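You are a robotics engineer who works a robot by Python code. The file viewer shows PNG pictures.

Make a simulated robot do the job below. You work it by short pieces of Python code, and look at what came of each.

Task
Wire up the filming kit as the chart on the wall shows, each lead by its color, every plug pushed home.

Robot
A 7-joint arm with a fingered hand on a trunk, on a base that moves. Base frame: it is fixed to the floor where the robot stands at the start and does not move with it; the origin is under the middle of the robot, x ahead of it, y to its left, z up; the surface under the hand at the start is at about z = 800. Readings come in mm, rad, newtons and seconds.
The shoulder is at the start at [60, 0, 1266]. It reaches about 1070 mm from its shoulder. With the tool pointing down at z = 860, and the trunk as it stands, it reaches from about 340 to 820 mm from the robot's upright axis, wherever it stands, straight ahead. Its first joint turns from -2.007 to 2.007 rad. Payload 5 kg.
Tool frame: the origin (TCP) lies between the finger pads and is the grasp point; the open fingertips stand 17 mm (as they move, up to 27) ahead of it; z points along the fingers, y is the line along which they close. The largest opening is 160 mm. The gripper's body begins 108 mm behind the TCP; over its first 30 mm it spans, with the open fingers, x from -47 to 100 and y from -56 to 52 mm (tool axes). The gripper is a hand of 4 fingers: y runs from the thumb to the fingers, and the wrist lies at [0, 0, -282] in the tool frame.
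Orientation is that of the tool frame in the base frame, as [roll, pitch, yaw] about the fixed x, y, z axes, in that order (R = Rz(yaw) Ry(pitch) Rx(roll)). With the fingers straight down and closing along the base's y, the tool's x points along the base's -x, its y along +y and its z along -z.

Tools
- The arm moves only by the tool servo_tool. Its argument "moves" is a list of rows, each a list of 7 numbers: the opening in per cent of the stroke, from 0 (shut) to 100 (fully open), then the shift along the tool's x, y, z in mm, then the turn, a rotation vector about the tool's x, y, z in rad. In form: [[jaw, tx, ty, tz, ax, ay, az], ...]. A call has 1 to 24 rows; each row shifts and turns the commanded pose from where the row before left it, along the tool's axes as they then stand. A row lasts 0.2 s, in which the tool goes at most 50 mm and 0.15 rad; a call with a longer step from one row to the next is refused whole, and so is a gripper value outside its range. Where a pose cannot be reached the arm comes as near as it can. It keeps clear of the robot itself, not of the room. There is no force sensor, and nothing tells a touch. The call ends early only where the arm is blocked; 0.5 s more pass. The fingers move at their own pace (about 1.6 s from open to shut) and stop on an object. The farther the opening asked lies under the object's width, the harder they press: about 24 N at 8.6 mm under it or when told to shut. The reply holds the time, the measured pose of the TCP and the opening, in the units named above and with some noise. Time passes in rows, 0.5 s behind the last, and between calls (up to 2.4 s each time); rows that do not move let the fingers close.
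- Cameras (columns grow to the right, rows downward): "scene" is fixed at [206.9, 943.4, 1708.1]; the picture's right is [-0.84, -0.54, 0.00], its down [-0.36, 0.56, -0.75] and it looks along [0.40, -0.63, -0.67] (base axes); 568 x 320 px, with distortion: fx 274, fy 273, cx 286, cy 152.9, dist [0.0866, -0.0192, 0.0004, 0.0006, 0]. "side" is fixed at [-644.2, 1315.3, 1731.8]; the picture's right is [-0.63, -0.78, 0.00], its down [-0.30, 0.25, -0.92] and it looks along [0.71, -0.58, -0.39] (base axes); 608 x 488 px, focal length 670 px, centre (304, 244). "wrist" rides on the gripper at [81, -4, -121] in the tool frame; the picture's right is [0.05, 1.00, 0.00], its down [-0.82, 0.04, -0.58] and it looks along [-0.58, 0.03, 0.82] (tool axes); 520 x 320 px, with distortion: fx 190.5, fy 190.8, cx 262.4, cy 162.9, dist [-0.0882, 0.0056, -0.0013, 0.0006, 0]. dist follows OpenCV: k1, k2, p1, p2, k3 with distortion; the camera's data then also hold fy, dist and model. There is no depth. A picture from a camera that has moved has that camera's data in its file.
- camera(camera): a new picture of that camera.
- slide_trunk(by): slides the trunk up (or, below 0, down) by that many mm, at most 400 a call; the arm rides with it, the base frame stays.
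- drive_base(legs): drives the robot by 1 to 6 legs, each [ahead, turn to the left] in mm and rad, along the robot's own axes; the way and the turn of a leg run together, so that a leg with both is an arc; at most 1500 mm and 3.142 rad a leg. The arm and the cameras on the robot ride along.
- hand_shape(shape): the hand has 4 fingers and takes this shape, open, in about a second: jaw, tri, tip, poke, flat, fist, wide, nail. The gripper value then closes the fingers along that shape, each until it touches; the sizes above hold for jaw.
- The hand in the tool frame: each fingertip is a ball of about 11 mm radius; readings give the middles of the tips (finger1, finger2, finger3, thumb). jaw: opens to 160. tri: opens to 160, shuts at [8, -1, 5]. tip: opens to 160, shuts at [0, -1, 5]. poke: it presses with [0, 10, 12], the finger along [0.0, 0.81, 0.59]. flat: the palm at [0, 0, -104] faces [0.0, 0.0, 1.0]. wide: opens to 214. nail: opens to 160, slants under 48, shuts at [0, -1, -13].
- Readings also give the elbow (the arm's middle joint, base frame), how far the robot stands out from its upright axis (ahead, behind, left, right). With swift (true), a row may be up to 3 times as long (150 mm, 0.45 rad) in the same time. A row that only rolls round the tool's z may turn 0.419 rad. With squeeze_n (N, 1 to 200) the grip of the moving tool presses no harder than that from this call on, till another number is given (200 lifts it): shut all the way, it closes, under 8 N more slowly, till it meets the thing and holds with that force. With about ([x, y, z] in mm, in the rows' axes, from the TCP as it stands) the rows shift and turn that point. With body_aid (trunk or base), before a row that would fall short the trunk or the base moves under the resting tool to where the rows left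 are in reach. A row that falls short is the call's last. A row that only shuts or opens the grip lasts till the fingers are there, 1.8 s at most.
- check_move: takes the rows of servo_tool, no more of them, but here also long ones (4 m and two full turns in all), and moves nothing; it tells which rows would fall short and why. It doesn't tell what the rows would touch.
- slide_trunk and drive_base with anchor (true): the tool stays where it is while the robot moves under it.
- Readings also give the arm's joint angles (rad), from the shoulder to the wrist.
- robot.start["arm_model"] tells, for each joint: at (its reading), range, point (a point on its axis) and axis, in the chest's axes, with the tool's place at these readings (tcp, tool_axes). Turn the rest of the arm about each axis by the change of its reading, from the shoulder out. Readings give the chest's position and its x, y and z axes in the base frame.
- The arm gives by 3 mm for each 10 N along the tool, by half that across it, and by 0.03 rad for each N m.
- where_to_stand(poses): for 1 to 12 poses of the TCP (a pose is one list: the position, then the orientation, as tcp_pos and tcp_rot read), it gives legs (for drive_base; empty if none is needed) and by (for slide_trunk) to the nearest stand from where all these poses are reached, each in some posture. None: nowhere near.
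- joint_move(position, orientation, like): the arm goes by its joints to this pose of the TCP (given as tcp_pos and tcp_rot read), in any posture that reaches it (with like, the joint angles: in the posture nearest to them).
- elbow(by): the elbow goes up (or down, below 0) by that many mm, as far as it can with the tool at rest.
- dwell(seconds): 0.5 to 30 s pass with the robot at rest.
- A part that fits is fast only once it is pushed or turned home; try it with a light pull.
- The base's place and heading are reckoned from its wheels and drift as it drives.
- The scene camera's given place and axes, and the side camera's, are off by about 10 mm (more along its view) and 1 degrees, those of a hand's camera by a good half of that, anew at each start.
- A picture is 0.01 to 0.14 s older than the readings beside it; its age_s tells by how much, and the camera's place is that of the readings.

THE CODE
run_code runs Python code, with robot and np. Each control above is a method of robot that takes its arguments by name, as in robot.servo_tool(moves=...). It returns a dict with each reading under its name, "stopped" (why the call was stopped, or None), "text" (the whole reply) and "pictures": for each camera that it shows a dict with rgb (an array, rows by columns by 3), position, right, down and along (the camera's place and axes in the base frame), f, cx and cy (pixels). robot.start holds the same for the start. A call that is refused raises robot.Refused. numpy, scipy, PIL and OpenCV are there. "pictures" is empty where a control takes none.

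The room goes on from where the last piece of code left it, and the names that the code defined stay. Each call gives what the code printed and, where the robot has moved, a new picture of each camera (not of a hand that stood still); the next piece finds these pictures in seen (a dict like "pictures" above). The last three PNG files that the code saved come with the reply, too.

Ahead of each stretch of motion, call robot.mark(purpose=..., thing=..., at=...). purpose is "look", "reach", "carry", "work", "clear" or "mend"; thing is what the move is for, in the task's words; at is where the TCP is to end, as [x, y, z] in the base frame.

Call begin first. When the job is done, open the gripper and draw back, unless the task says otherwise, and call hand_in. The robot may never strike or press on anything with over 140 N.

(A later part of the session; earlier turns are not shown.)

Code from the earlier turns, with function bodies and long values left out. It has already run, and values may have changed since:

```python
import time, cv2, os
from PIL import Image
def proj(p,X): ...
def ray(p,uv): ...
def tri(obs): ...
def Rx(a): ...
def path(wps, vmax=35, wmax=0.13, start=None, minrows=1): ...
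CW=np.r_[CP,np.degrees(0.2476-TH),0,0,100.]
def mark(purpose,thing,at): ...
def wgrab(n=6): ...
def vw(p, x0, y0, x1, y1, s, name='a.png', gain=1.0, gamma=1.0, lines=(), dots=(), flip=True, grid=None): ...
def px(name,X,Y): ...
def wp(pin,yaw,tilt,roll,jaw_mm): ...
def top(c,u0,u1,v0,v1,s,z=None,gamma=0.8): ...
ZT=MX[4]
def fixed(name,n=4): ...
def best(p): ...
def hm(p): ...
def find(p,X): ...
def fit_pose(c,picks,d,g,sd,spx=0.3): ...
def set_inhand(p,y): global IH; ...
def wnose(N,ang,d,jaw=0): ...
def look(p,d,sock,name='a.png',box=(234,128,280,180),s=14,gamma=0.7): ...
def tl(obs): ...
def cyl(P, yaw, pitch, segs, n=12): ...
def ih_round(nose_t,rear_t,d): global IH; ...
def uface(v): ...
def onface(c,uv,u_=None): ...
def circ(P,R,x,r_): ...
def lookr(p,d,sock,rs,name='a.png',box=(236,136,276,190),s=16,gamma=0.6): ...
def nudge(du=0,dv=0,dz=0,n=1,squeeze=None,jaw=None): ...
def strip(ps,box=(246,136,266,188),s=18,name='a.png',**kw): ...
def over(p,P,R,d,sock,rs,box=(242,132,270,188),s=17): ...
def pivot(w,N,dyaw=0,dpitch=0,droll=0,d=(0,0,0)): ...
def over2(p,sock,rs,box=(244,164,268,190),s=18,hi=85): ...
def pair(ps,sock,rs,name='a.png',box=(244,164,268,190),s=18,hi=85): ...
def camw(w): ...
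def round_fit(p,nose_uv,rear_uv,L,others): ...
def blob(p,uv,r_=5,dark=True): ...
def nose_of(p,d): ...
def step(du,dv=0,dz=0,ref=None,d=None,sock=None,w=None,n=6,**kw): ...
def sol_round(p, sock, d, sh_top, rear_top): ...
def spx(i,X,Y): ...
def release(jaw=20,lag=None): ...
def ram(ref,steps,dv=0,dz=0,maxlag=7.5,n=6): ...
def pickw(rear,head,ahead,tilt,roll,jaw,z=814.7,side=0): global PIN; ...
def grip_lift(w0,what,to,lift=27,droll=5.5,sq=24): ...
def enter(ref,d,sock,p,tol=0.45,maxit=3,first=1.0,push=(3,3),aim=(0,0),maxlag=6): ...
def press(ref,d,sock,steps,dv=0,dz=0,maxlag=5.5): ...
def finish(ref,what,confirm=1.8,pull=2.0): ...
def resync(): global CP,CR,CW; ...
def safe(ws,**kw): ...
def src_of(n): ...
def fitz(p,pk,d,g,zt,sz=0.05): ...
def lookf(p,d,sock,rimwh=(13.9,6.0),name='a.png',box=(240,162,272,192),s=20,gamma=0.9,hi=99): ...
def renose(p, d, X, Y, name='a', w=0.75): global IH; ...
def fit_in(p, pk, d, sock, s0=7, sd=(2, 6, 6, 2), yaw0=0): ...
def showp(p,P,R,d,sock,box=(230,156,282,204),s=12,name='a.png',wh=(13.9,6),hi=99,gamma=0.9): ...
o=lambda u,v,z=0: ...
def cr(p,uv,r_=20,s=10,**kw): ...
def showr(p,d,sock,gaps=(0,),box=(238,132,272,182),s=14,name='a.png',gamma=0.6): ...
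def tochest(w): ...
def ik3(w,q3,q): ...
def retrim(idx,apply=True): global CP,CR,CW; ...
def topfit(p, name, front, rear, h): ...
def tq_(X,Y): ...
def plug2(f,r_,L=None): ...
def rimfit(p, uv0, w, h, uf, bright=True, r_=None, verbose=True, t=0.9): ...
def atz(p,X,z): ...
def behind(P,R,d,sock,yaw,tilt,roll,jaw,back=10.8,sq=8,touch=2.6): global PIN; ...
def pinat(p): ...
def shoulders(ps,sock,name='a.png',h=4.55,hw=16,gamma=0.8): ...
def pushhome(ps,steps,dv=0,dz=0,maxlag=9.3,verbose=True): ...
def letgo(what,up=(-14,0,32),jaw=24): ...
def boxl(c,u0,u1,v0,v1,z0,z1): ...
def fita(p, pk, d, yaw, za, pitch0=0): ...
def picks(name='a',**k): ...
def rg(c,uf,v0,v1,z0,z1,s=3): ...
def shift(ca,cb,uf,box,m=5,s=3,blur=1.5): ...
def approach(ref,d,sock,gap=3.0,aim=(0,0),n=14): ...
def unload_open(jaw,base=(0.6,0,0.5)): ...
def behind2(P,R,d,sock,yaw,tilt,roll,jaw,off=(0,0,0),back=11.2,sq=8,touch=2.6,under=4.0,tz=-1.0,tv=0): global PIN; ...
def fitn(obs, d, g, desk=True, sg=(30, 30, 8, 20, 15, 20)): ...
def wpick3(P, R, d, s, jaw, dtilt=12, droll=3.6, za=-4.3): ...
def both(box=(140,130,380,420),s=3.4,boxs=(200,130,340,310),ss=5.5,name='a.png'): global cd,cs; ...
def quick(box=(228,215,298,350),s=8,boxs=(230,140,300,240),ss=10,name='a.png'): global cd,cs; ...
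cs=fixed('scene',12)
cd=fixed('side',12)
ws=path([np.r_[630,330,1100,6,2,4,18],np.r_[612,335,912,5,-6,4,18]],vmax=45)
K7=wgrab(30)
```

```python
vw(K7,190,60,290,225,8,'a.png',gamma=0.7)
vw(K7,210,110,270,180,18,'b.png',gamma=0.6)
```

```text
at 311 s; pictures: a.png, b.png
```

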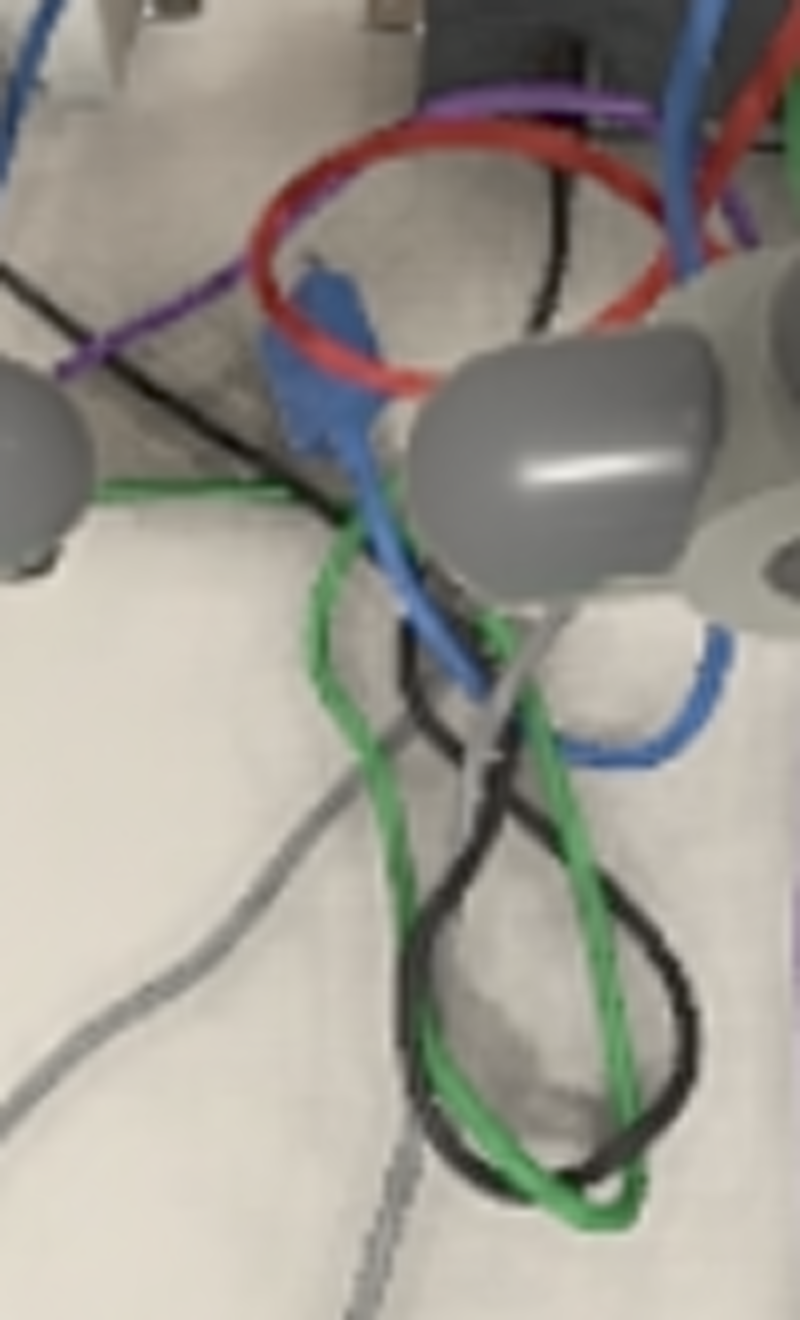

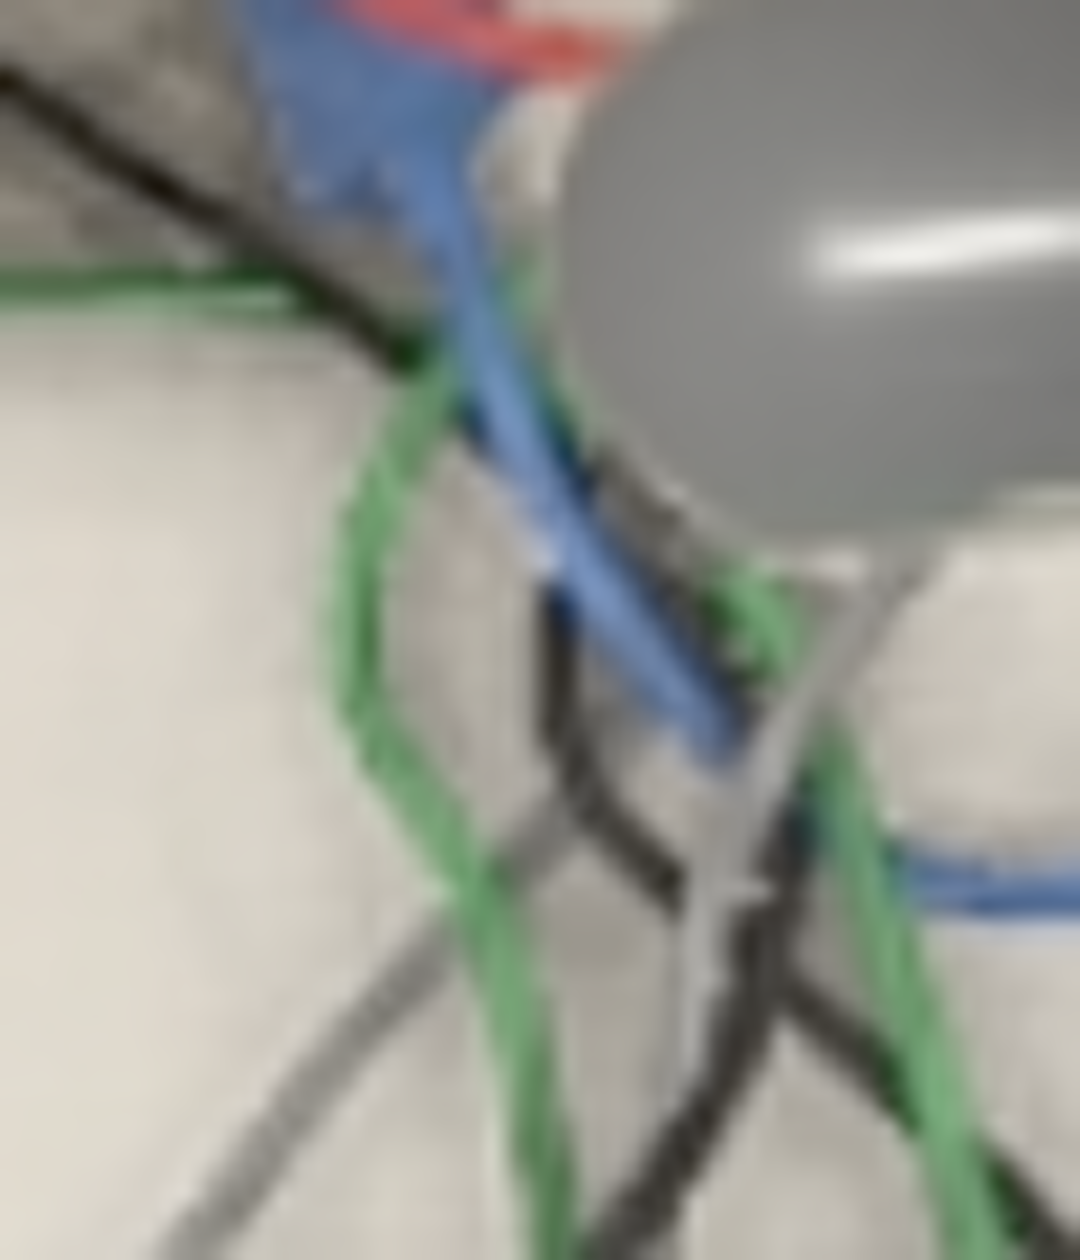

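```python
vw(cd,180,270,350,400,8,'b.png',flip=False,gamma=0.8); vw(cs,215,175,325,270,12,'c.png',flip=False,gamma=0.8)
def blueness(im): return (im[...,2]-0.5*im[...,0]-0.5*im[...,1])/(im.mean(2)+30)
def along(uv,c0,others,score,tr=(1500,1900),lim=None):
    rr=ray(c0,uv); t=np.arange(tr[0],tr[1],0.5); X=c0['position']+t[:,None]*rr
    ok=(X[:,2]>ZT)&(X[:,0]<800)
    if lim is not None: ok&=lim(X)
    X=X[ok]; s=np.zeros(len(X))
    for c_,im in others:
        q=proj(c_,X).astype(np.float32); s+=cv2.remap(score(im).astype(np.float32),q[None,:,0],q[None,:,1],cv2.INTER_LINEAR)[0]
    return X[np.argmax(s)],s.max()
print(np.linalg.norm(cd['position']-[660,300,880]))
pts=[(400,640),(403,540),(415,420),(445,290),(490,180),(545,103),(590,145),(625,205),(665,265),(740,320),(790,370),(825,430),(840,485),(825,535)]
for a in pts:
    X,s=along(px('b',*a),cd,[(cs,cs['img']),(best(K7),K7['img'])],blueness,tr=(1200,2200)); print(a,X.round(),round(s,2))
```

```text
1723.6175322777883
(400, 640) [661. 448. 847.] 0.47
(403, 540) [705. 400. 842.] 0.51
(415, 420) [713. 386. 876.] 0.44
(445, 290) [717. 365. 912.] 0.67
(490, 180) [723. 338. 938.] 0.75
(545, 103) [729. 305. 951.] 0.74
(590, 145) [732. 281. 925.] 0.59
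(625, 205) [717. 280. 907.] 0.52
(665, 265) [694. 287. 896.] 0.54
(740, 320) [628. 328. 917.] 0.5
(790, 370) [617. 317. 899.] 0.62
(825, 430) [638. 274. 849.] 0.38
(840, 485) [632. 274. 831.] 0.64
(825, 535) [643. 268. 806.] 0.49
at 311 s; pictures: b.png, c.png
```

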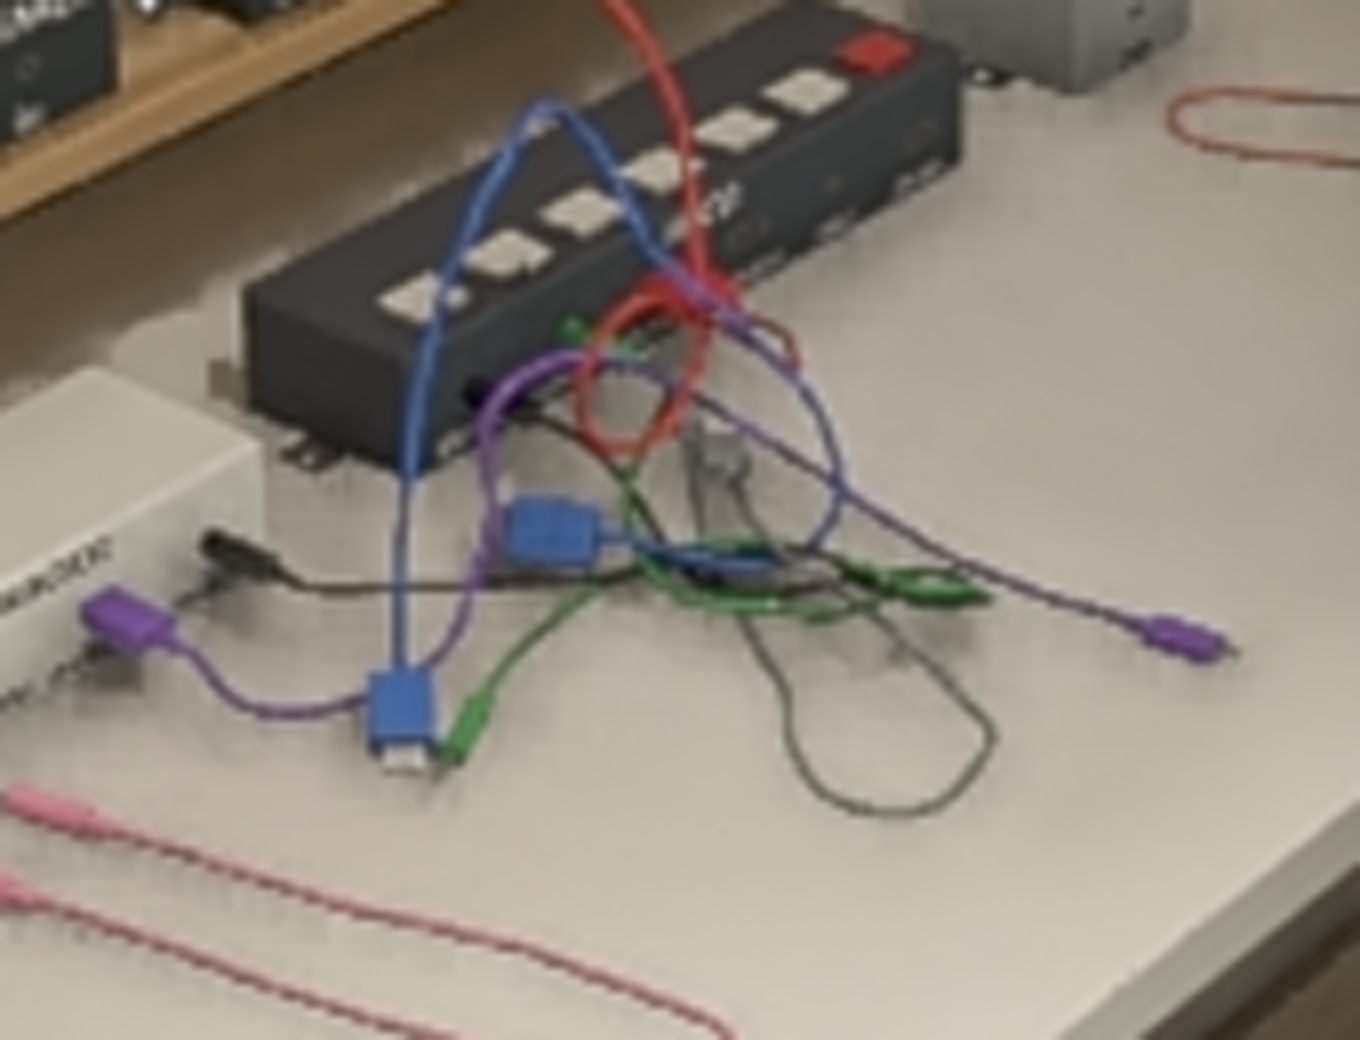

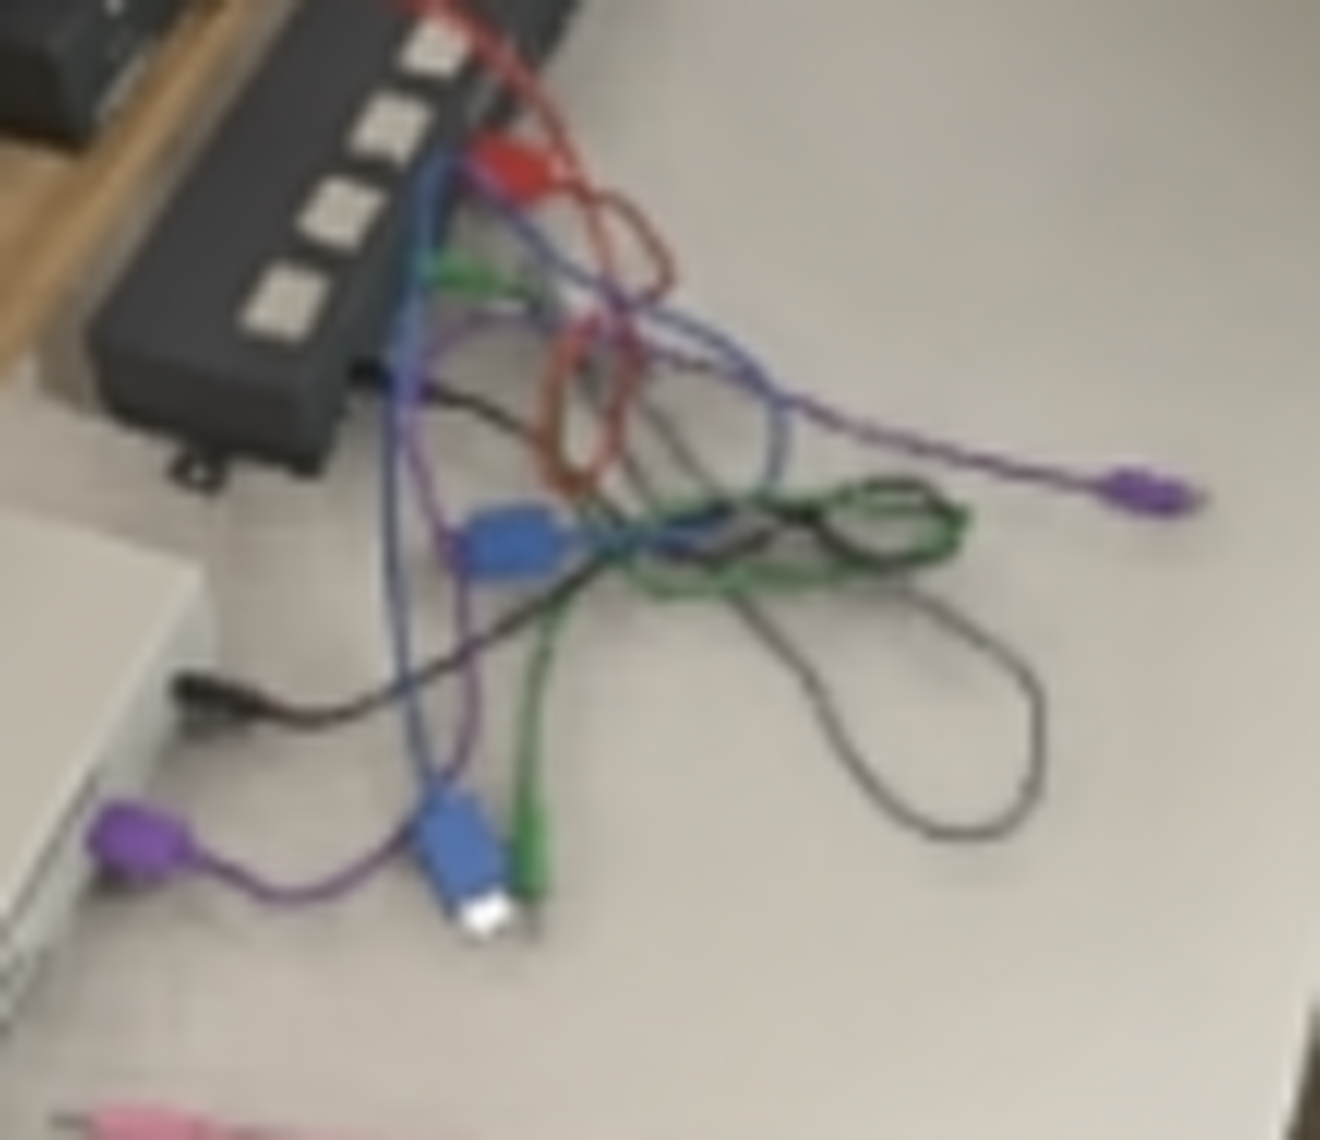

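```python
mark('mend','blue lead caught in the heap',[655,277,866])
r=robot.hand_shape(shape='tip'); print(r['text'][:400]); LAST=r; CW[6]=100
ws=path([np.r_[618,285,903,1,6,2,45],np.r_[634,277,888,0,12,0,19]],vmax=22,minrows=7)
r=safe(ws); K8=wgrab(10); best(K8); print(r['fingertips'])
vw(K8,160,60,360,280,5,'a.png',gamma=0.7)
```

```text
clock: 312.0
tcp_pos: [519.3, 465.5, 911.7]
tcp_rot: [3.072, -0.098, -2.817]
gripper_width: 160.1
shape: tip
fingertips: [[30.5, 124.6, -15.8], [0.0, 89.1, 6.8], [-30.1, 125.1, -15.1], [-0.5, -88.1, 5.6]]
joint angles: [-0.093, 0.752, 0.136, 1.922, -0.192, 0.653, -1.595]
elbow: [370.5, 336.9, 1518.1]
trunk travel left (down, up): [-875.0, 115.0]
robot x, y, heading: [39.9, 218.1, 0.248]
stands out
t 313.9 cmd [634. 277. 888.  -0.  12.  -0.  19.] err [ 1.8  0.1 -0.5] [ 0.2   0.02 -0.1 ] w 67.5 q [-0.18  0.72 -0.04  2.13 -0.1   0.1  -1.35] tips [0.1, 35.9, 6.1] [-0.1, -54.0, 4.6]
[[30.5, 124.6, -15.8], [0.1, 35.9, 6.1], [-29.5, 120.1, -11.3], [-0.1, -54.0, 4.6]]
at 314 s; pictures: scene, wrist, side, a.png
```

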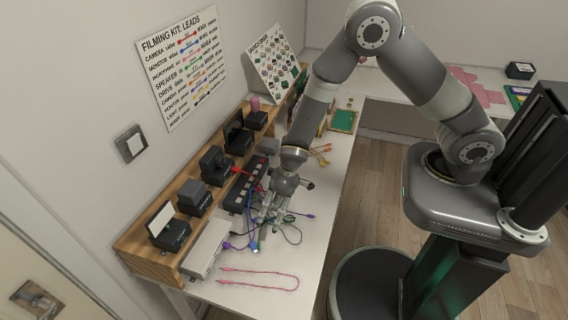

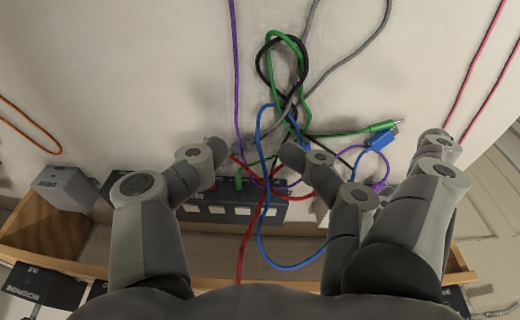

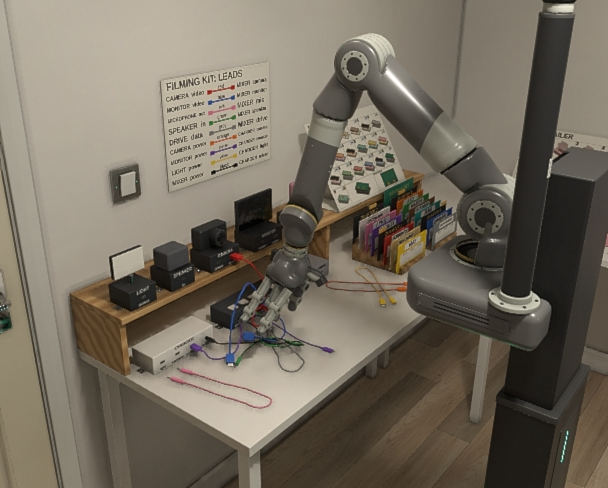

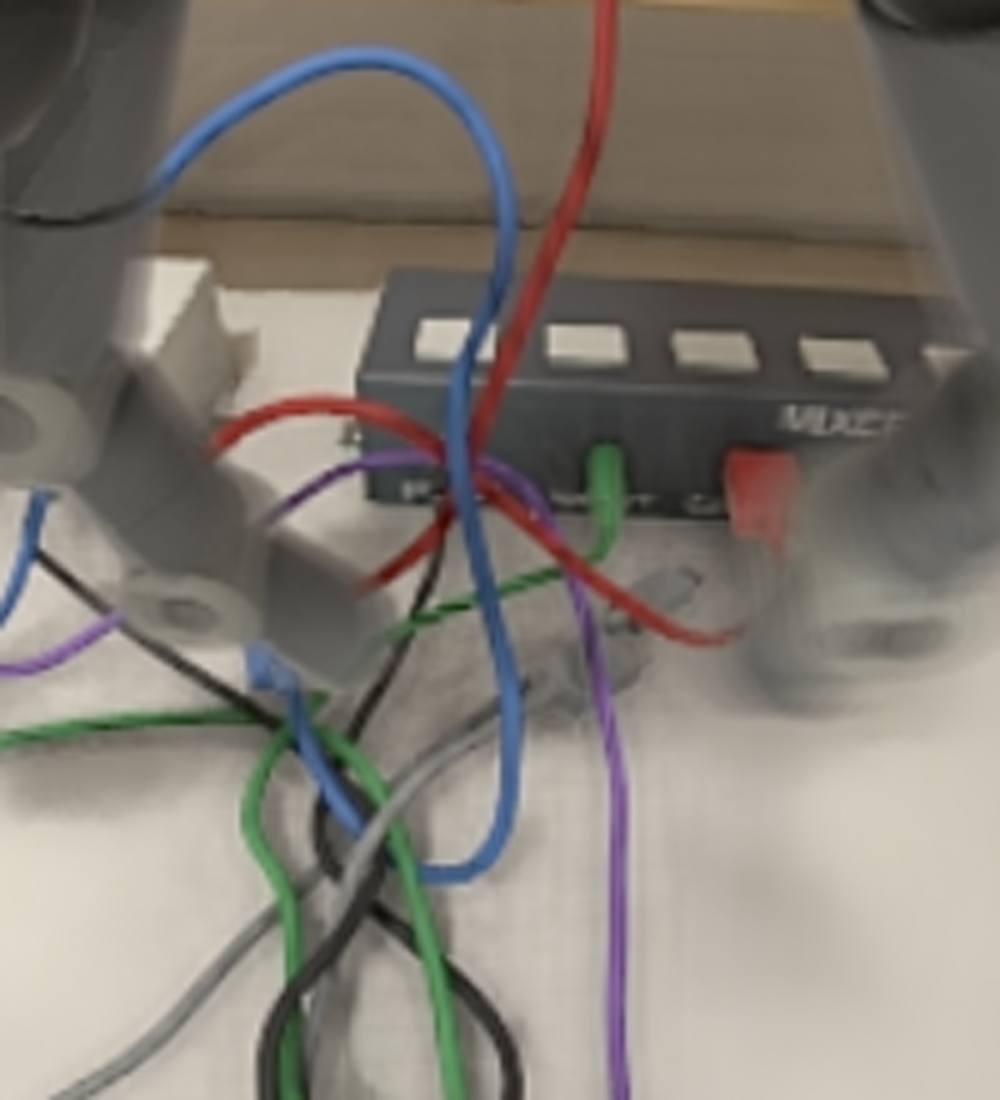

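```python
K8=wgrab(12); c8=best(K8); print(K8['tips'])
a=vw(K8,160,60,360,280,5,'a.png',gamma=0.7)
cdn=fixed('side',8)
for q in [(462,380),(463,470),(478,550),(495,620),(512,700),(510,780),(495,845)]:
    X,s=along(px('a',*q),c8,[(cd,cd['img']),(cs,cs['img']),(best(K7),K7['img'])],blueness,tr=(120,260)); print(q,X.round(),round(s,2))
```

```text
[[ 30.5 124.6 -15.8]
 [  0.1  35.9   6.1]
 [-29.5 120.1 -11.3]
 [ -0.1 -54.    4.6]]
(462, 380) [694. 288. 896.] 0.72
(463, 470) [674. 286. 888.] 0.42
(478, 550) [663. 282. 878.] 0.11
(495, 620) [654. 278. 868.] 0.06
(512, 700) [606. 274. 901.] 0.05
(510, 780) [634. 274. 844.] 0.6
(495, 845) [629. 276. 829.] 0.68
at 315 s; pictures: a.png
```

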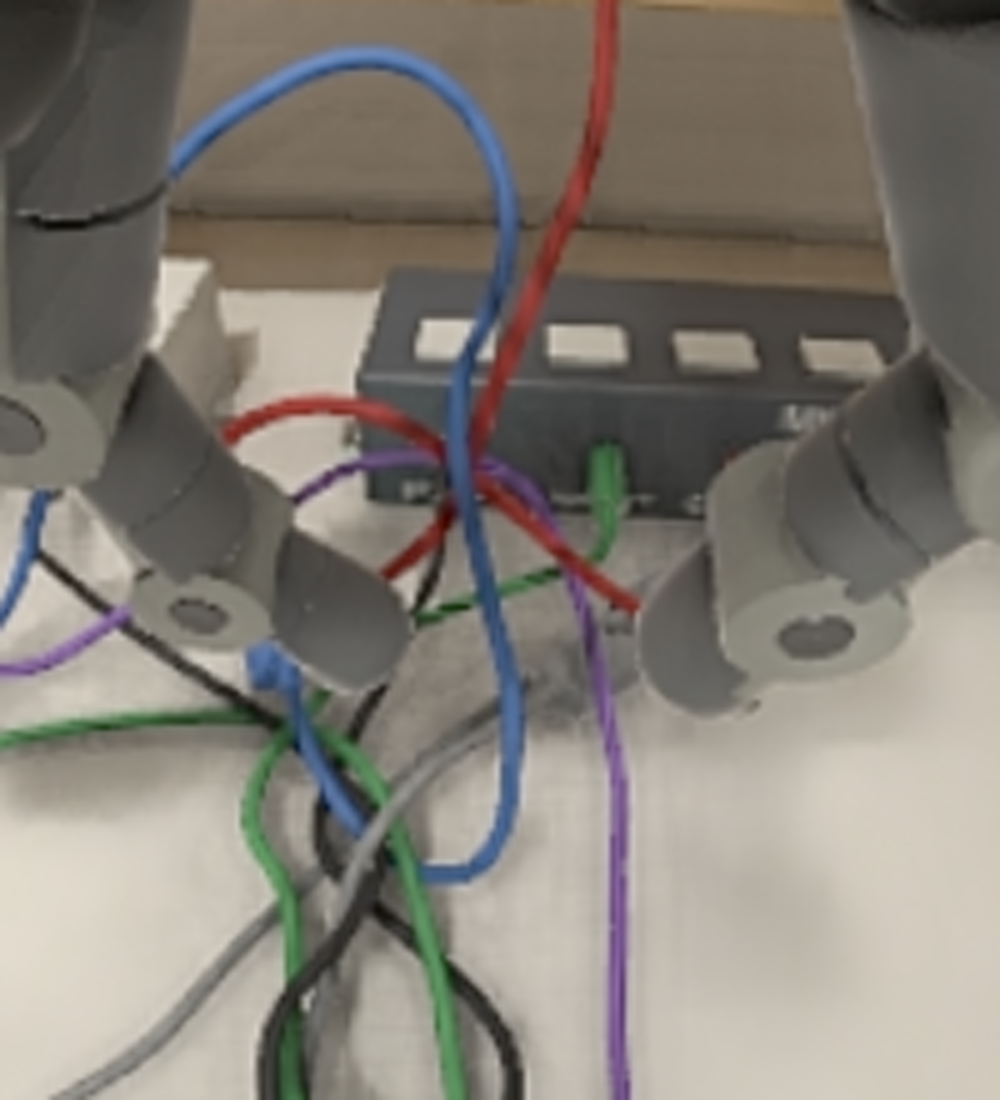

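```python
PIN=np.array([0,-1,4.5]); w0=wp([654,278.5,868],14,18,0,26); print(w0.round(1))
w1=w0.copy(); w1[6]=0
ws=path([w0],vmax=16)+[w1]
r=safe(ws,squeeze=200); K9=wgrab(8); print(r['fingertips'])
vw(K9,190,80,330,220,7,'a.png',gamma=0.7)
```

```text
[652.4 279.1 872.3  14.   18.    0.   16.2]
t 317.3 cmd [652.4 279.1 872.3  14.   18.    0.    0. ] err [1.  0.4 1.2] [ 0.03  0.02 -0.09] w 0.2 q [-0.08  0.77  0.03  2.15 -0.2  -0.11 -1.44] tips [-0.2, 8.0, 7.3] [0.1, -14.1, 4.3]
[[29.8, 123.8, -14.9], [-0.2, 8.0, 7.3], [-30.3, 120.9, -10.3], [0.1, -14.1, 4.3]]
at 318 s; pictures: scene, wrist, side, a.png
```

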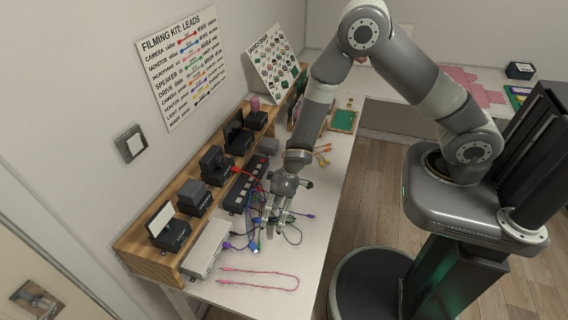

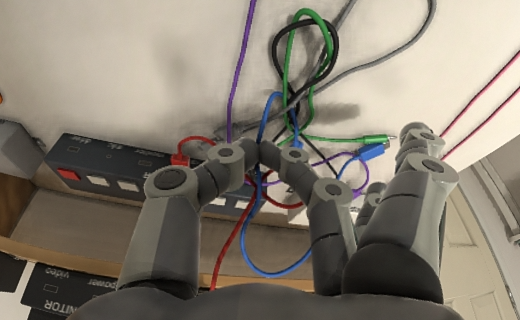

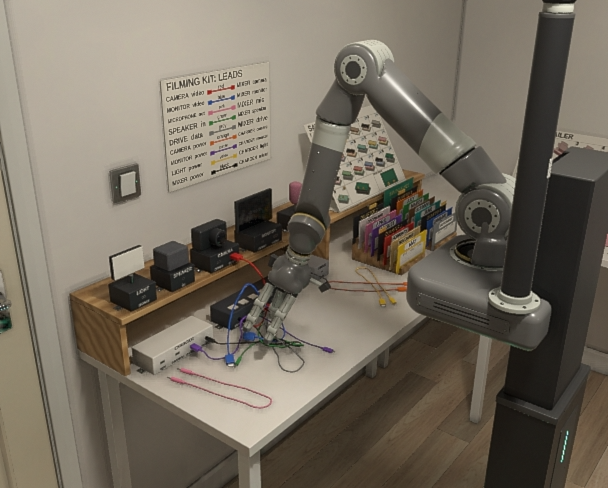

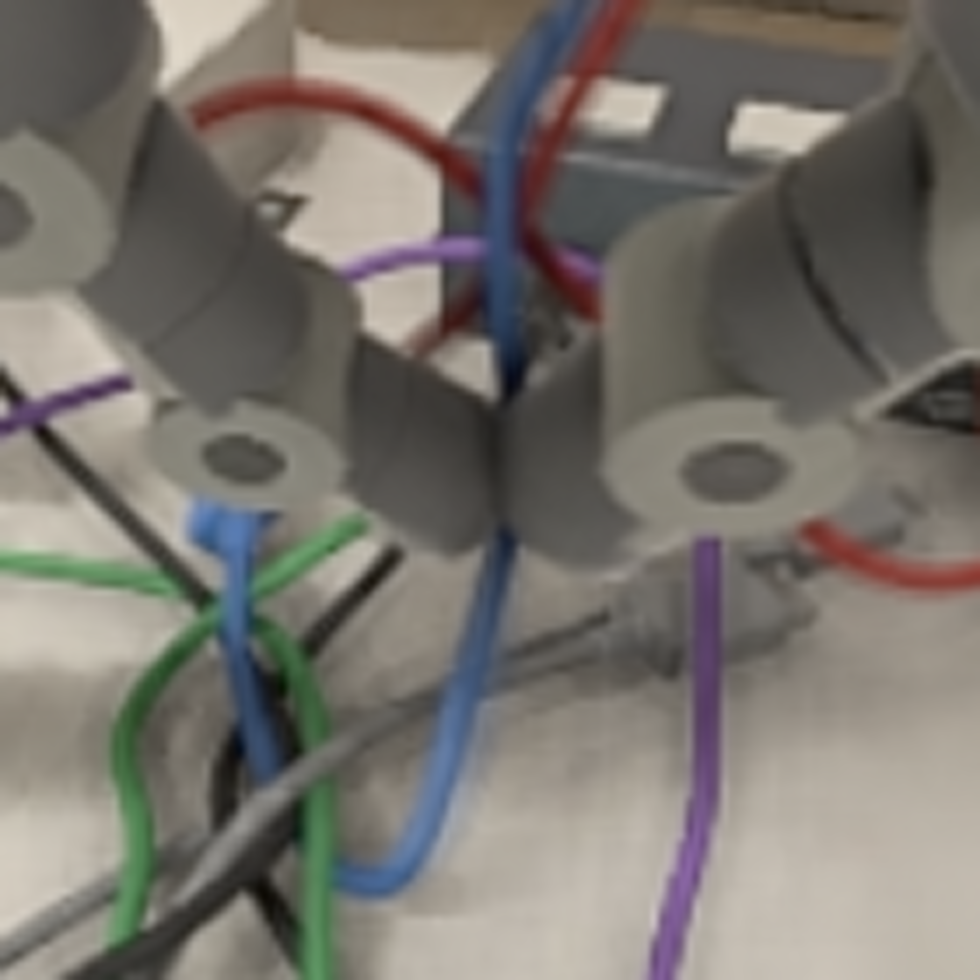

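```python
ws=path([np.r_[645,290,935,12,12,0,0]],vmax=22)
r=safe(ws); K9=wgrab(4); print(r['fingertips'])
vw(K9,190,20,330,220,6,'a.png',gamma=0.7)
```

```text
t 319.9 cmd [645. 290. 935.  12.  12.   0.   0.] err [ 0.6  0.9 -0.4] [-0.04 -0.22  0.16] w 0.2 q [-0.07  0.62  0.09  2.13 -0.26  0.21 -1.48] tips [0.2, 6.0, 7.0] [0.3, -11.2, 5.0]
[[30.0, 95.0, 3.4], [0.2, 6.0, 7.0], [-30.5, 100.8, 1.9], [0.3, -11.2, 5.0]]
at 320 s; pictures: scene, wrist, side, a.png
```

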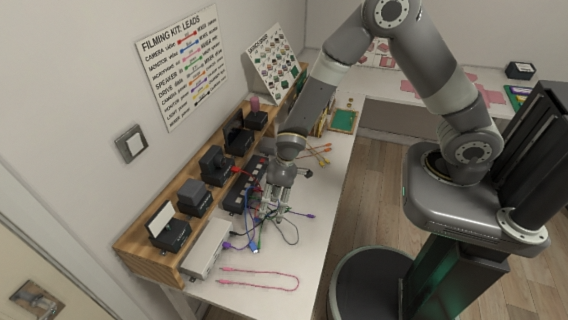

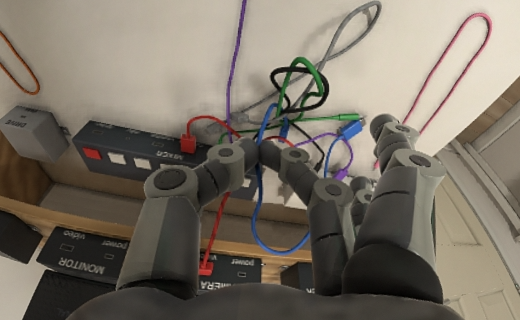

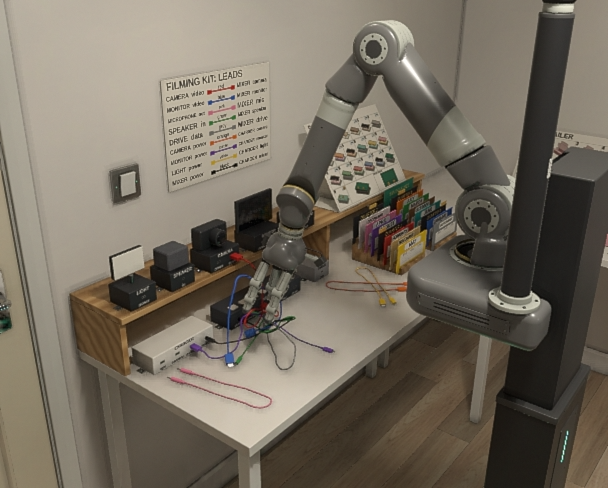

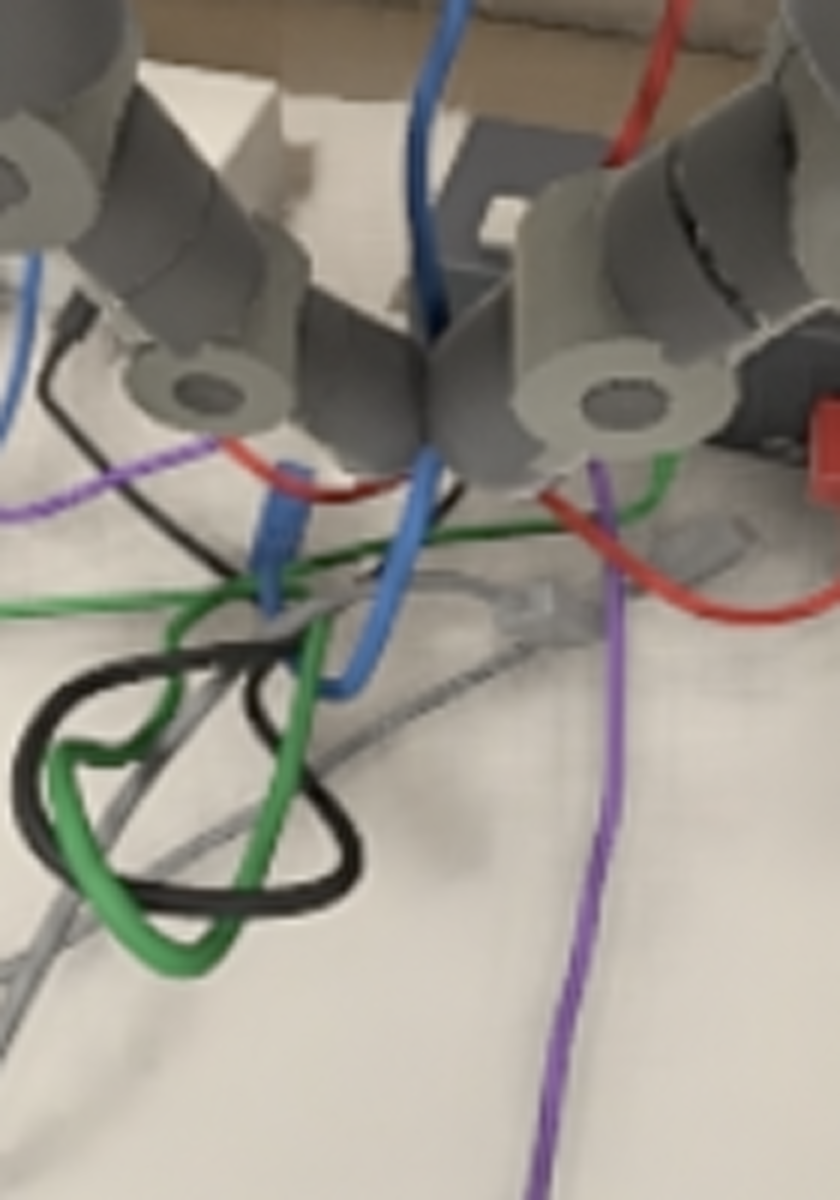

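```python
ws=path([np.r_[655,305,1090,12,8,0,0]],vmax=30)
r=safe(ws); K9=wgrab(2); print(r['fingertips'])
vw(K9,200,20,320,180,8,'b.png',gamma=0.7); quick(box=(218,235,308,380),s=7,boxs=(225,150,305,260),ss=9)
```

```text
t 322.1 cmd [ 655.  305. 1090.   12.    8.    0.    0.] err [ 0.7 -0.5 -0.8] [0.19 0.08 0.27] w 0.2 q [-0.01  0.35  0.18  2.   -0.29  0.76 -1.71] tips [0.2, 6.0, 7.0] [-0.2, -9.5, 3.6]
[[30.0, 95.0, 3.4], [0.2, 6.0, 7.0], [-29.8, 95.1, 4.2], [-0.2, -9.5, 3.6]]
at 323 s; pictures: scene, wrist, side, b.png, a.png
```

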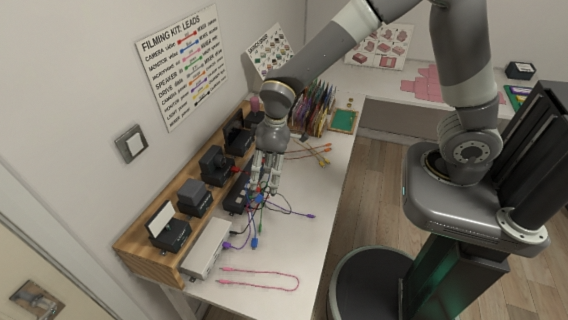

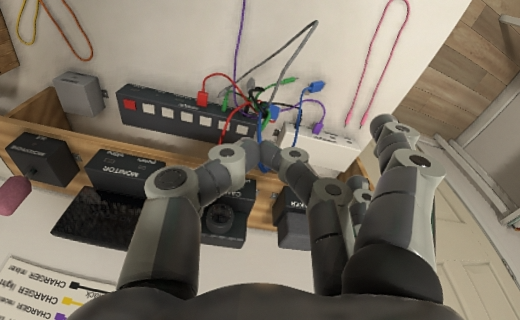

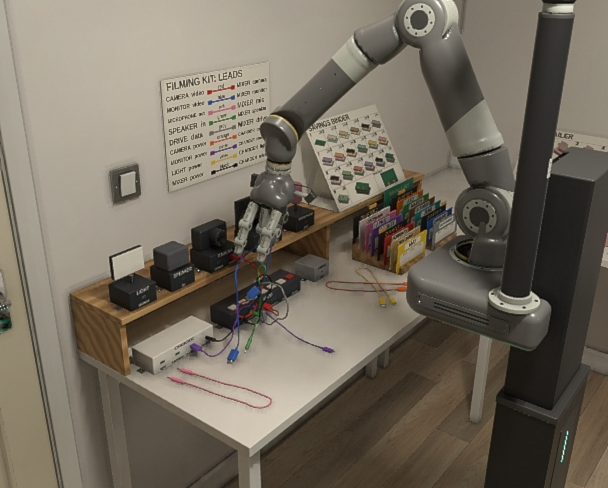

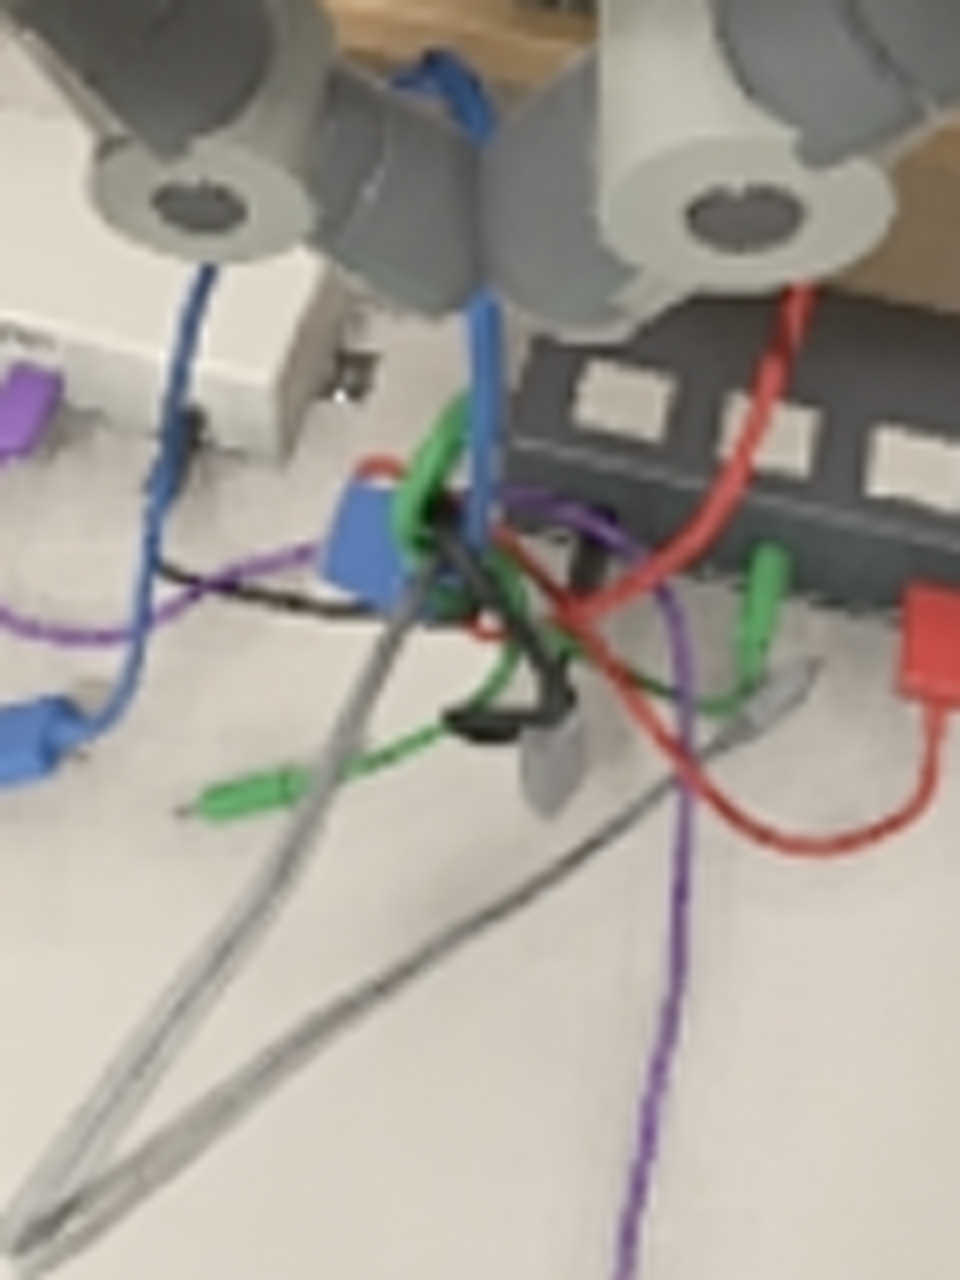

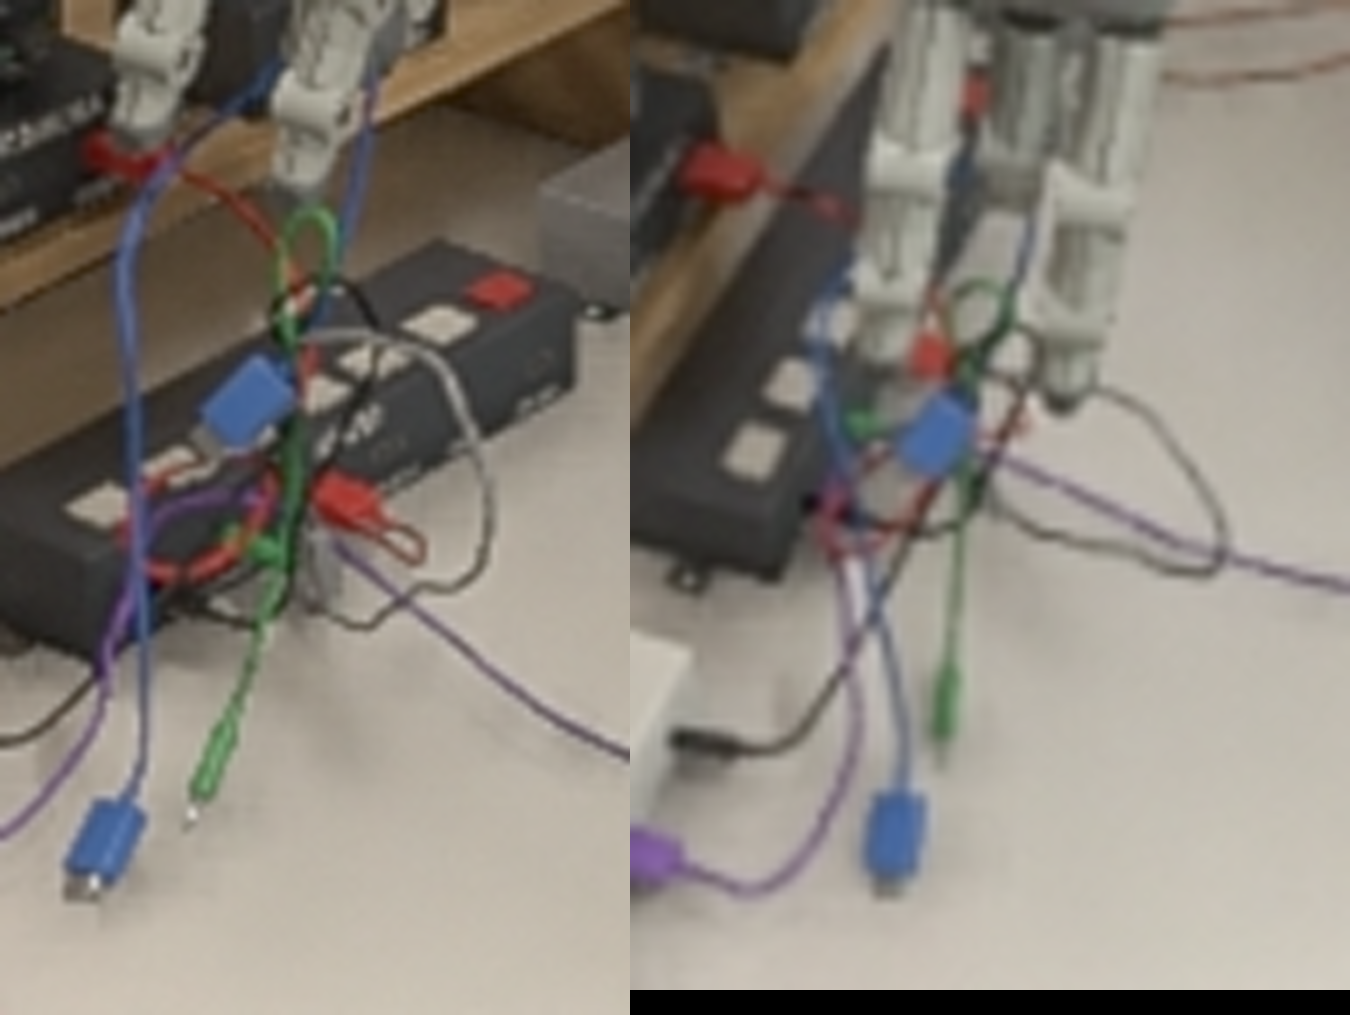

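```python
ws=path([np.r_[665,305,1150,12,8,0,0]],vmax=20)
r=safe(ws); K9=wgrab(2); print(r['fingertips'])
vw(K9,200,20,320,180,8,'b.png',gamma=0.7); quick(box=(218,215,308,360),s=7,boxs=(225,140,305,250),ss=9)
```

```text
t 324.0 cmd [ 665.  305. 1150.   12.    8.    0.    0.] err [ 1.4 -0.8 -1.2] [0.19 0.08 0.27] w 0.2 q [ 0.    0.29  0.2   1.92 -0.32  0.94 -1.79] tips [0.2, 6.0, 7.0] [-0.2, -9.5, 3.6]
[[30.0, 95.0, 3.4], [0.2, 6.0, 7.0], [-29.8, 95.1, 4.2], [-0.2, -9.5, 3.6]]
at 325 s; pictures: scene, wrist, side, b.png, a.png
```

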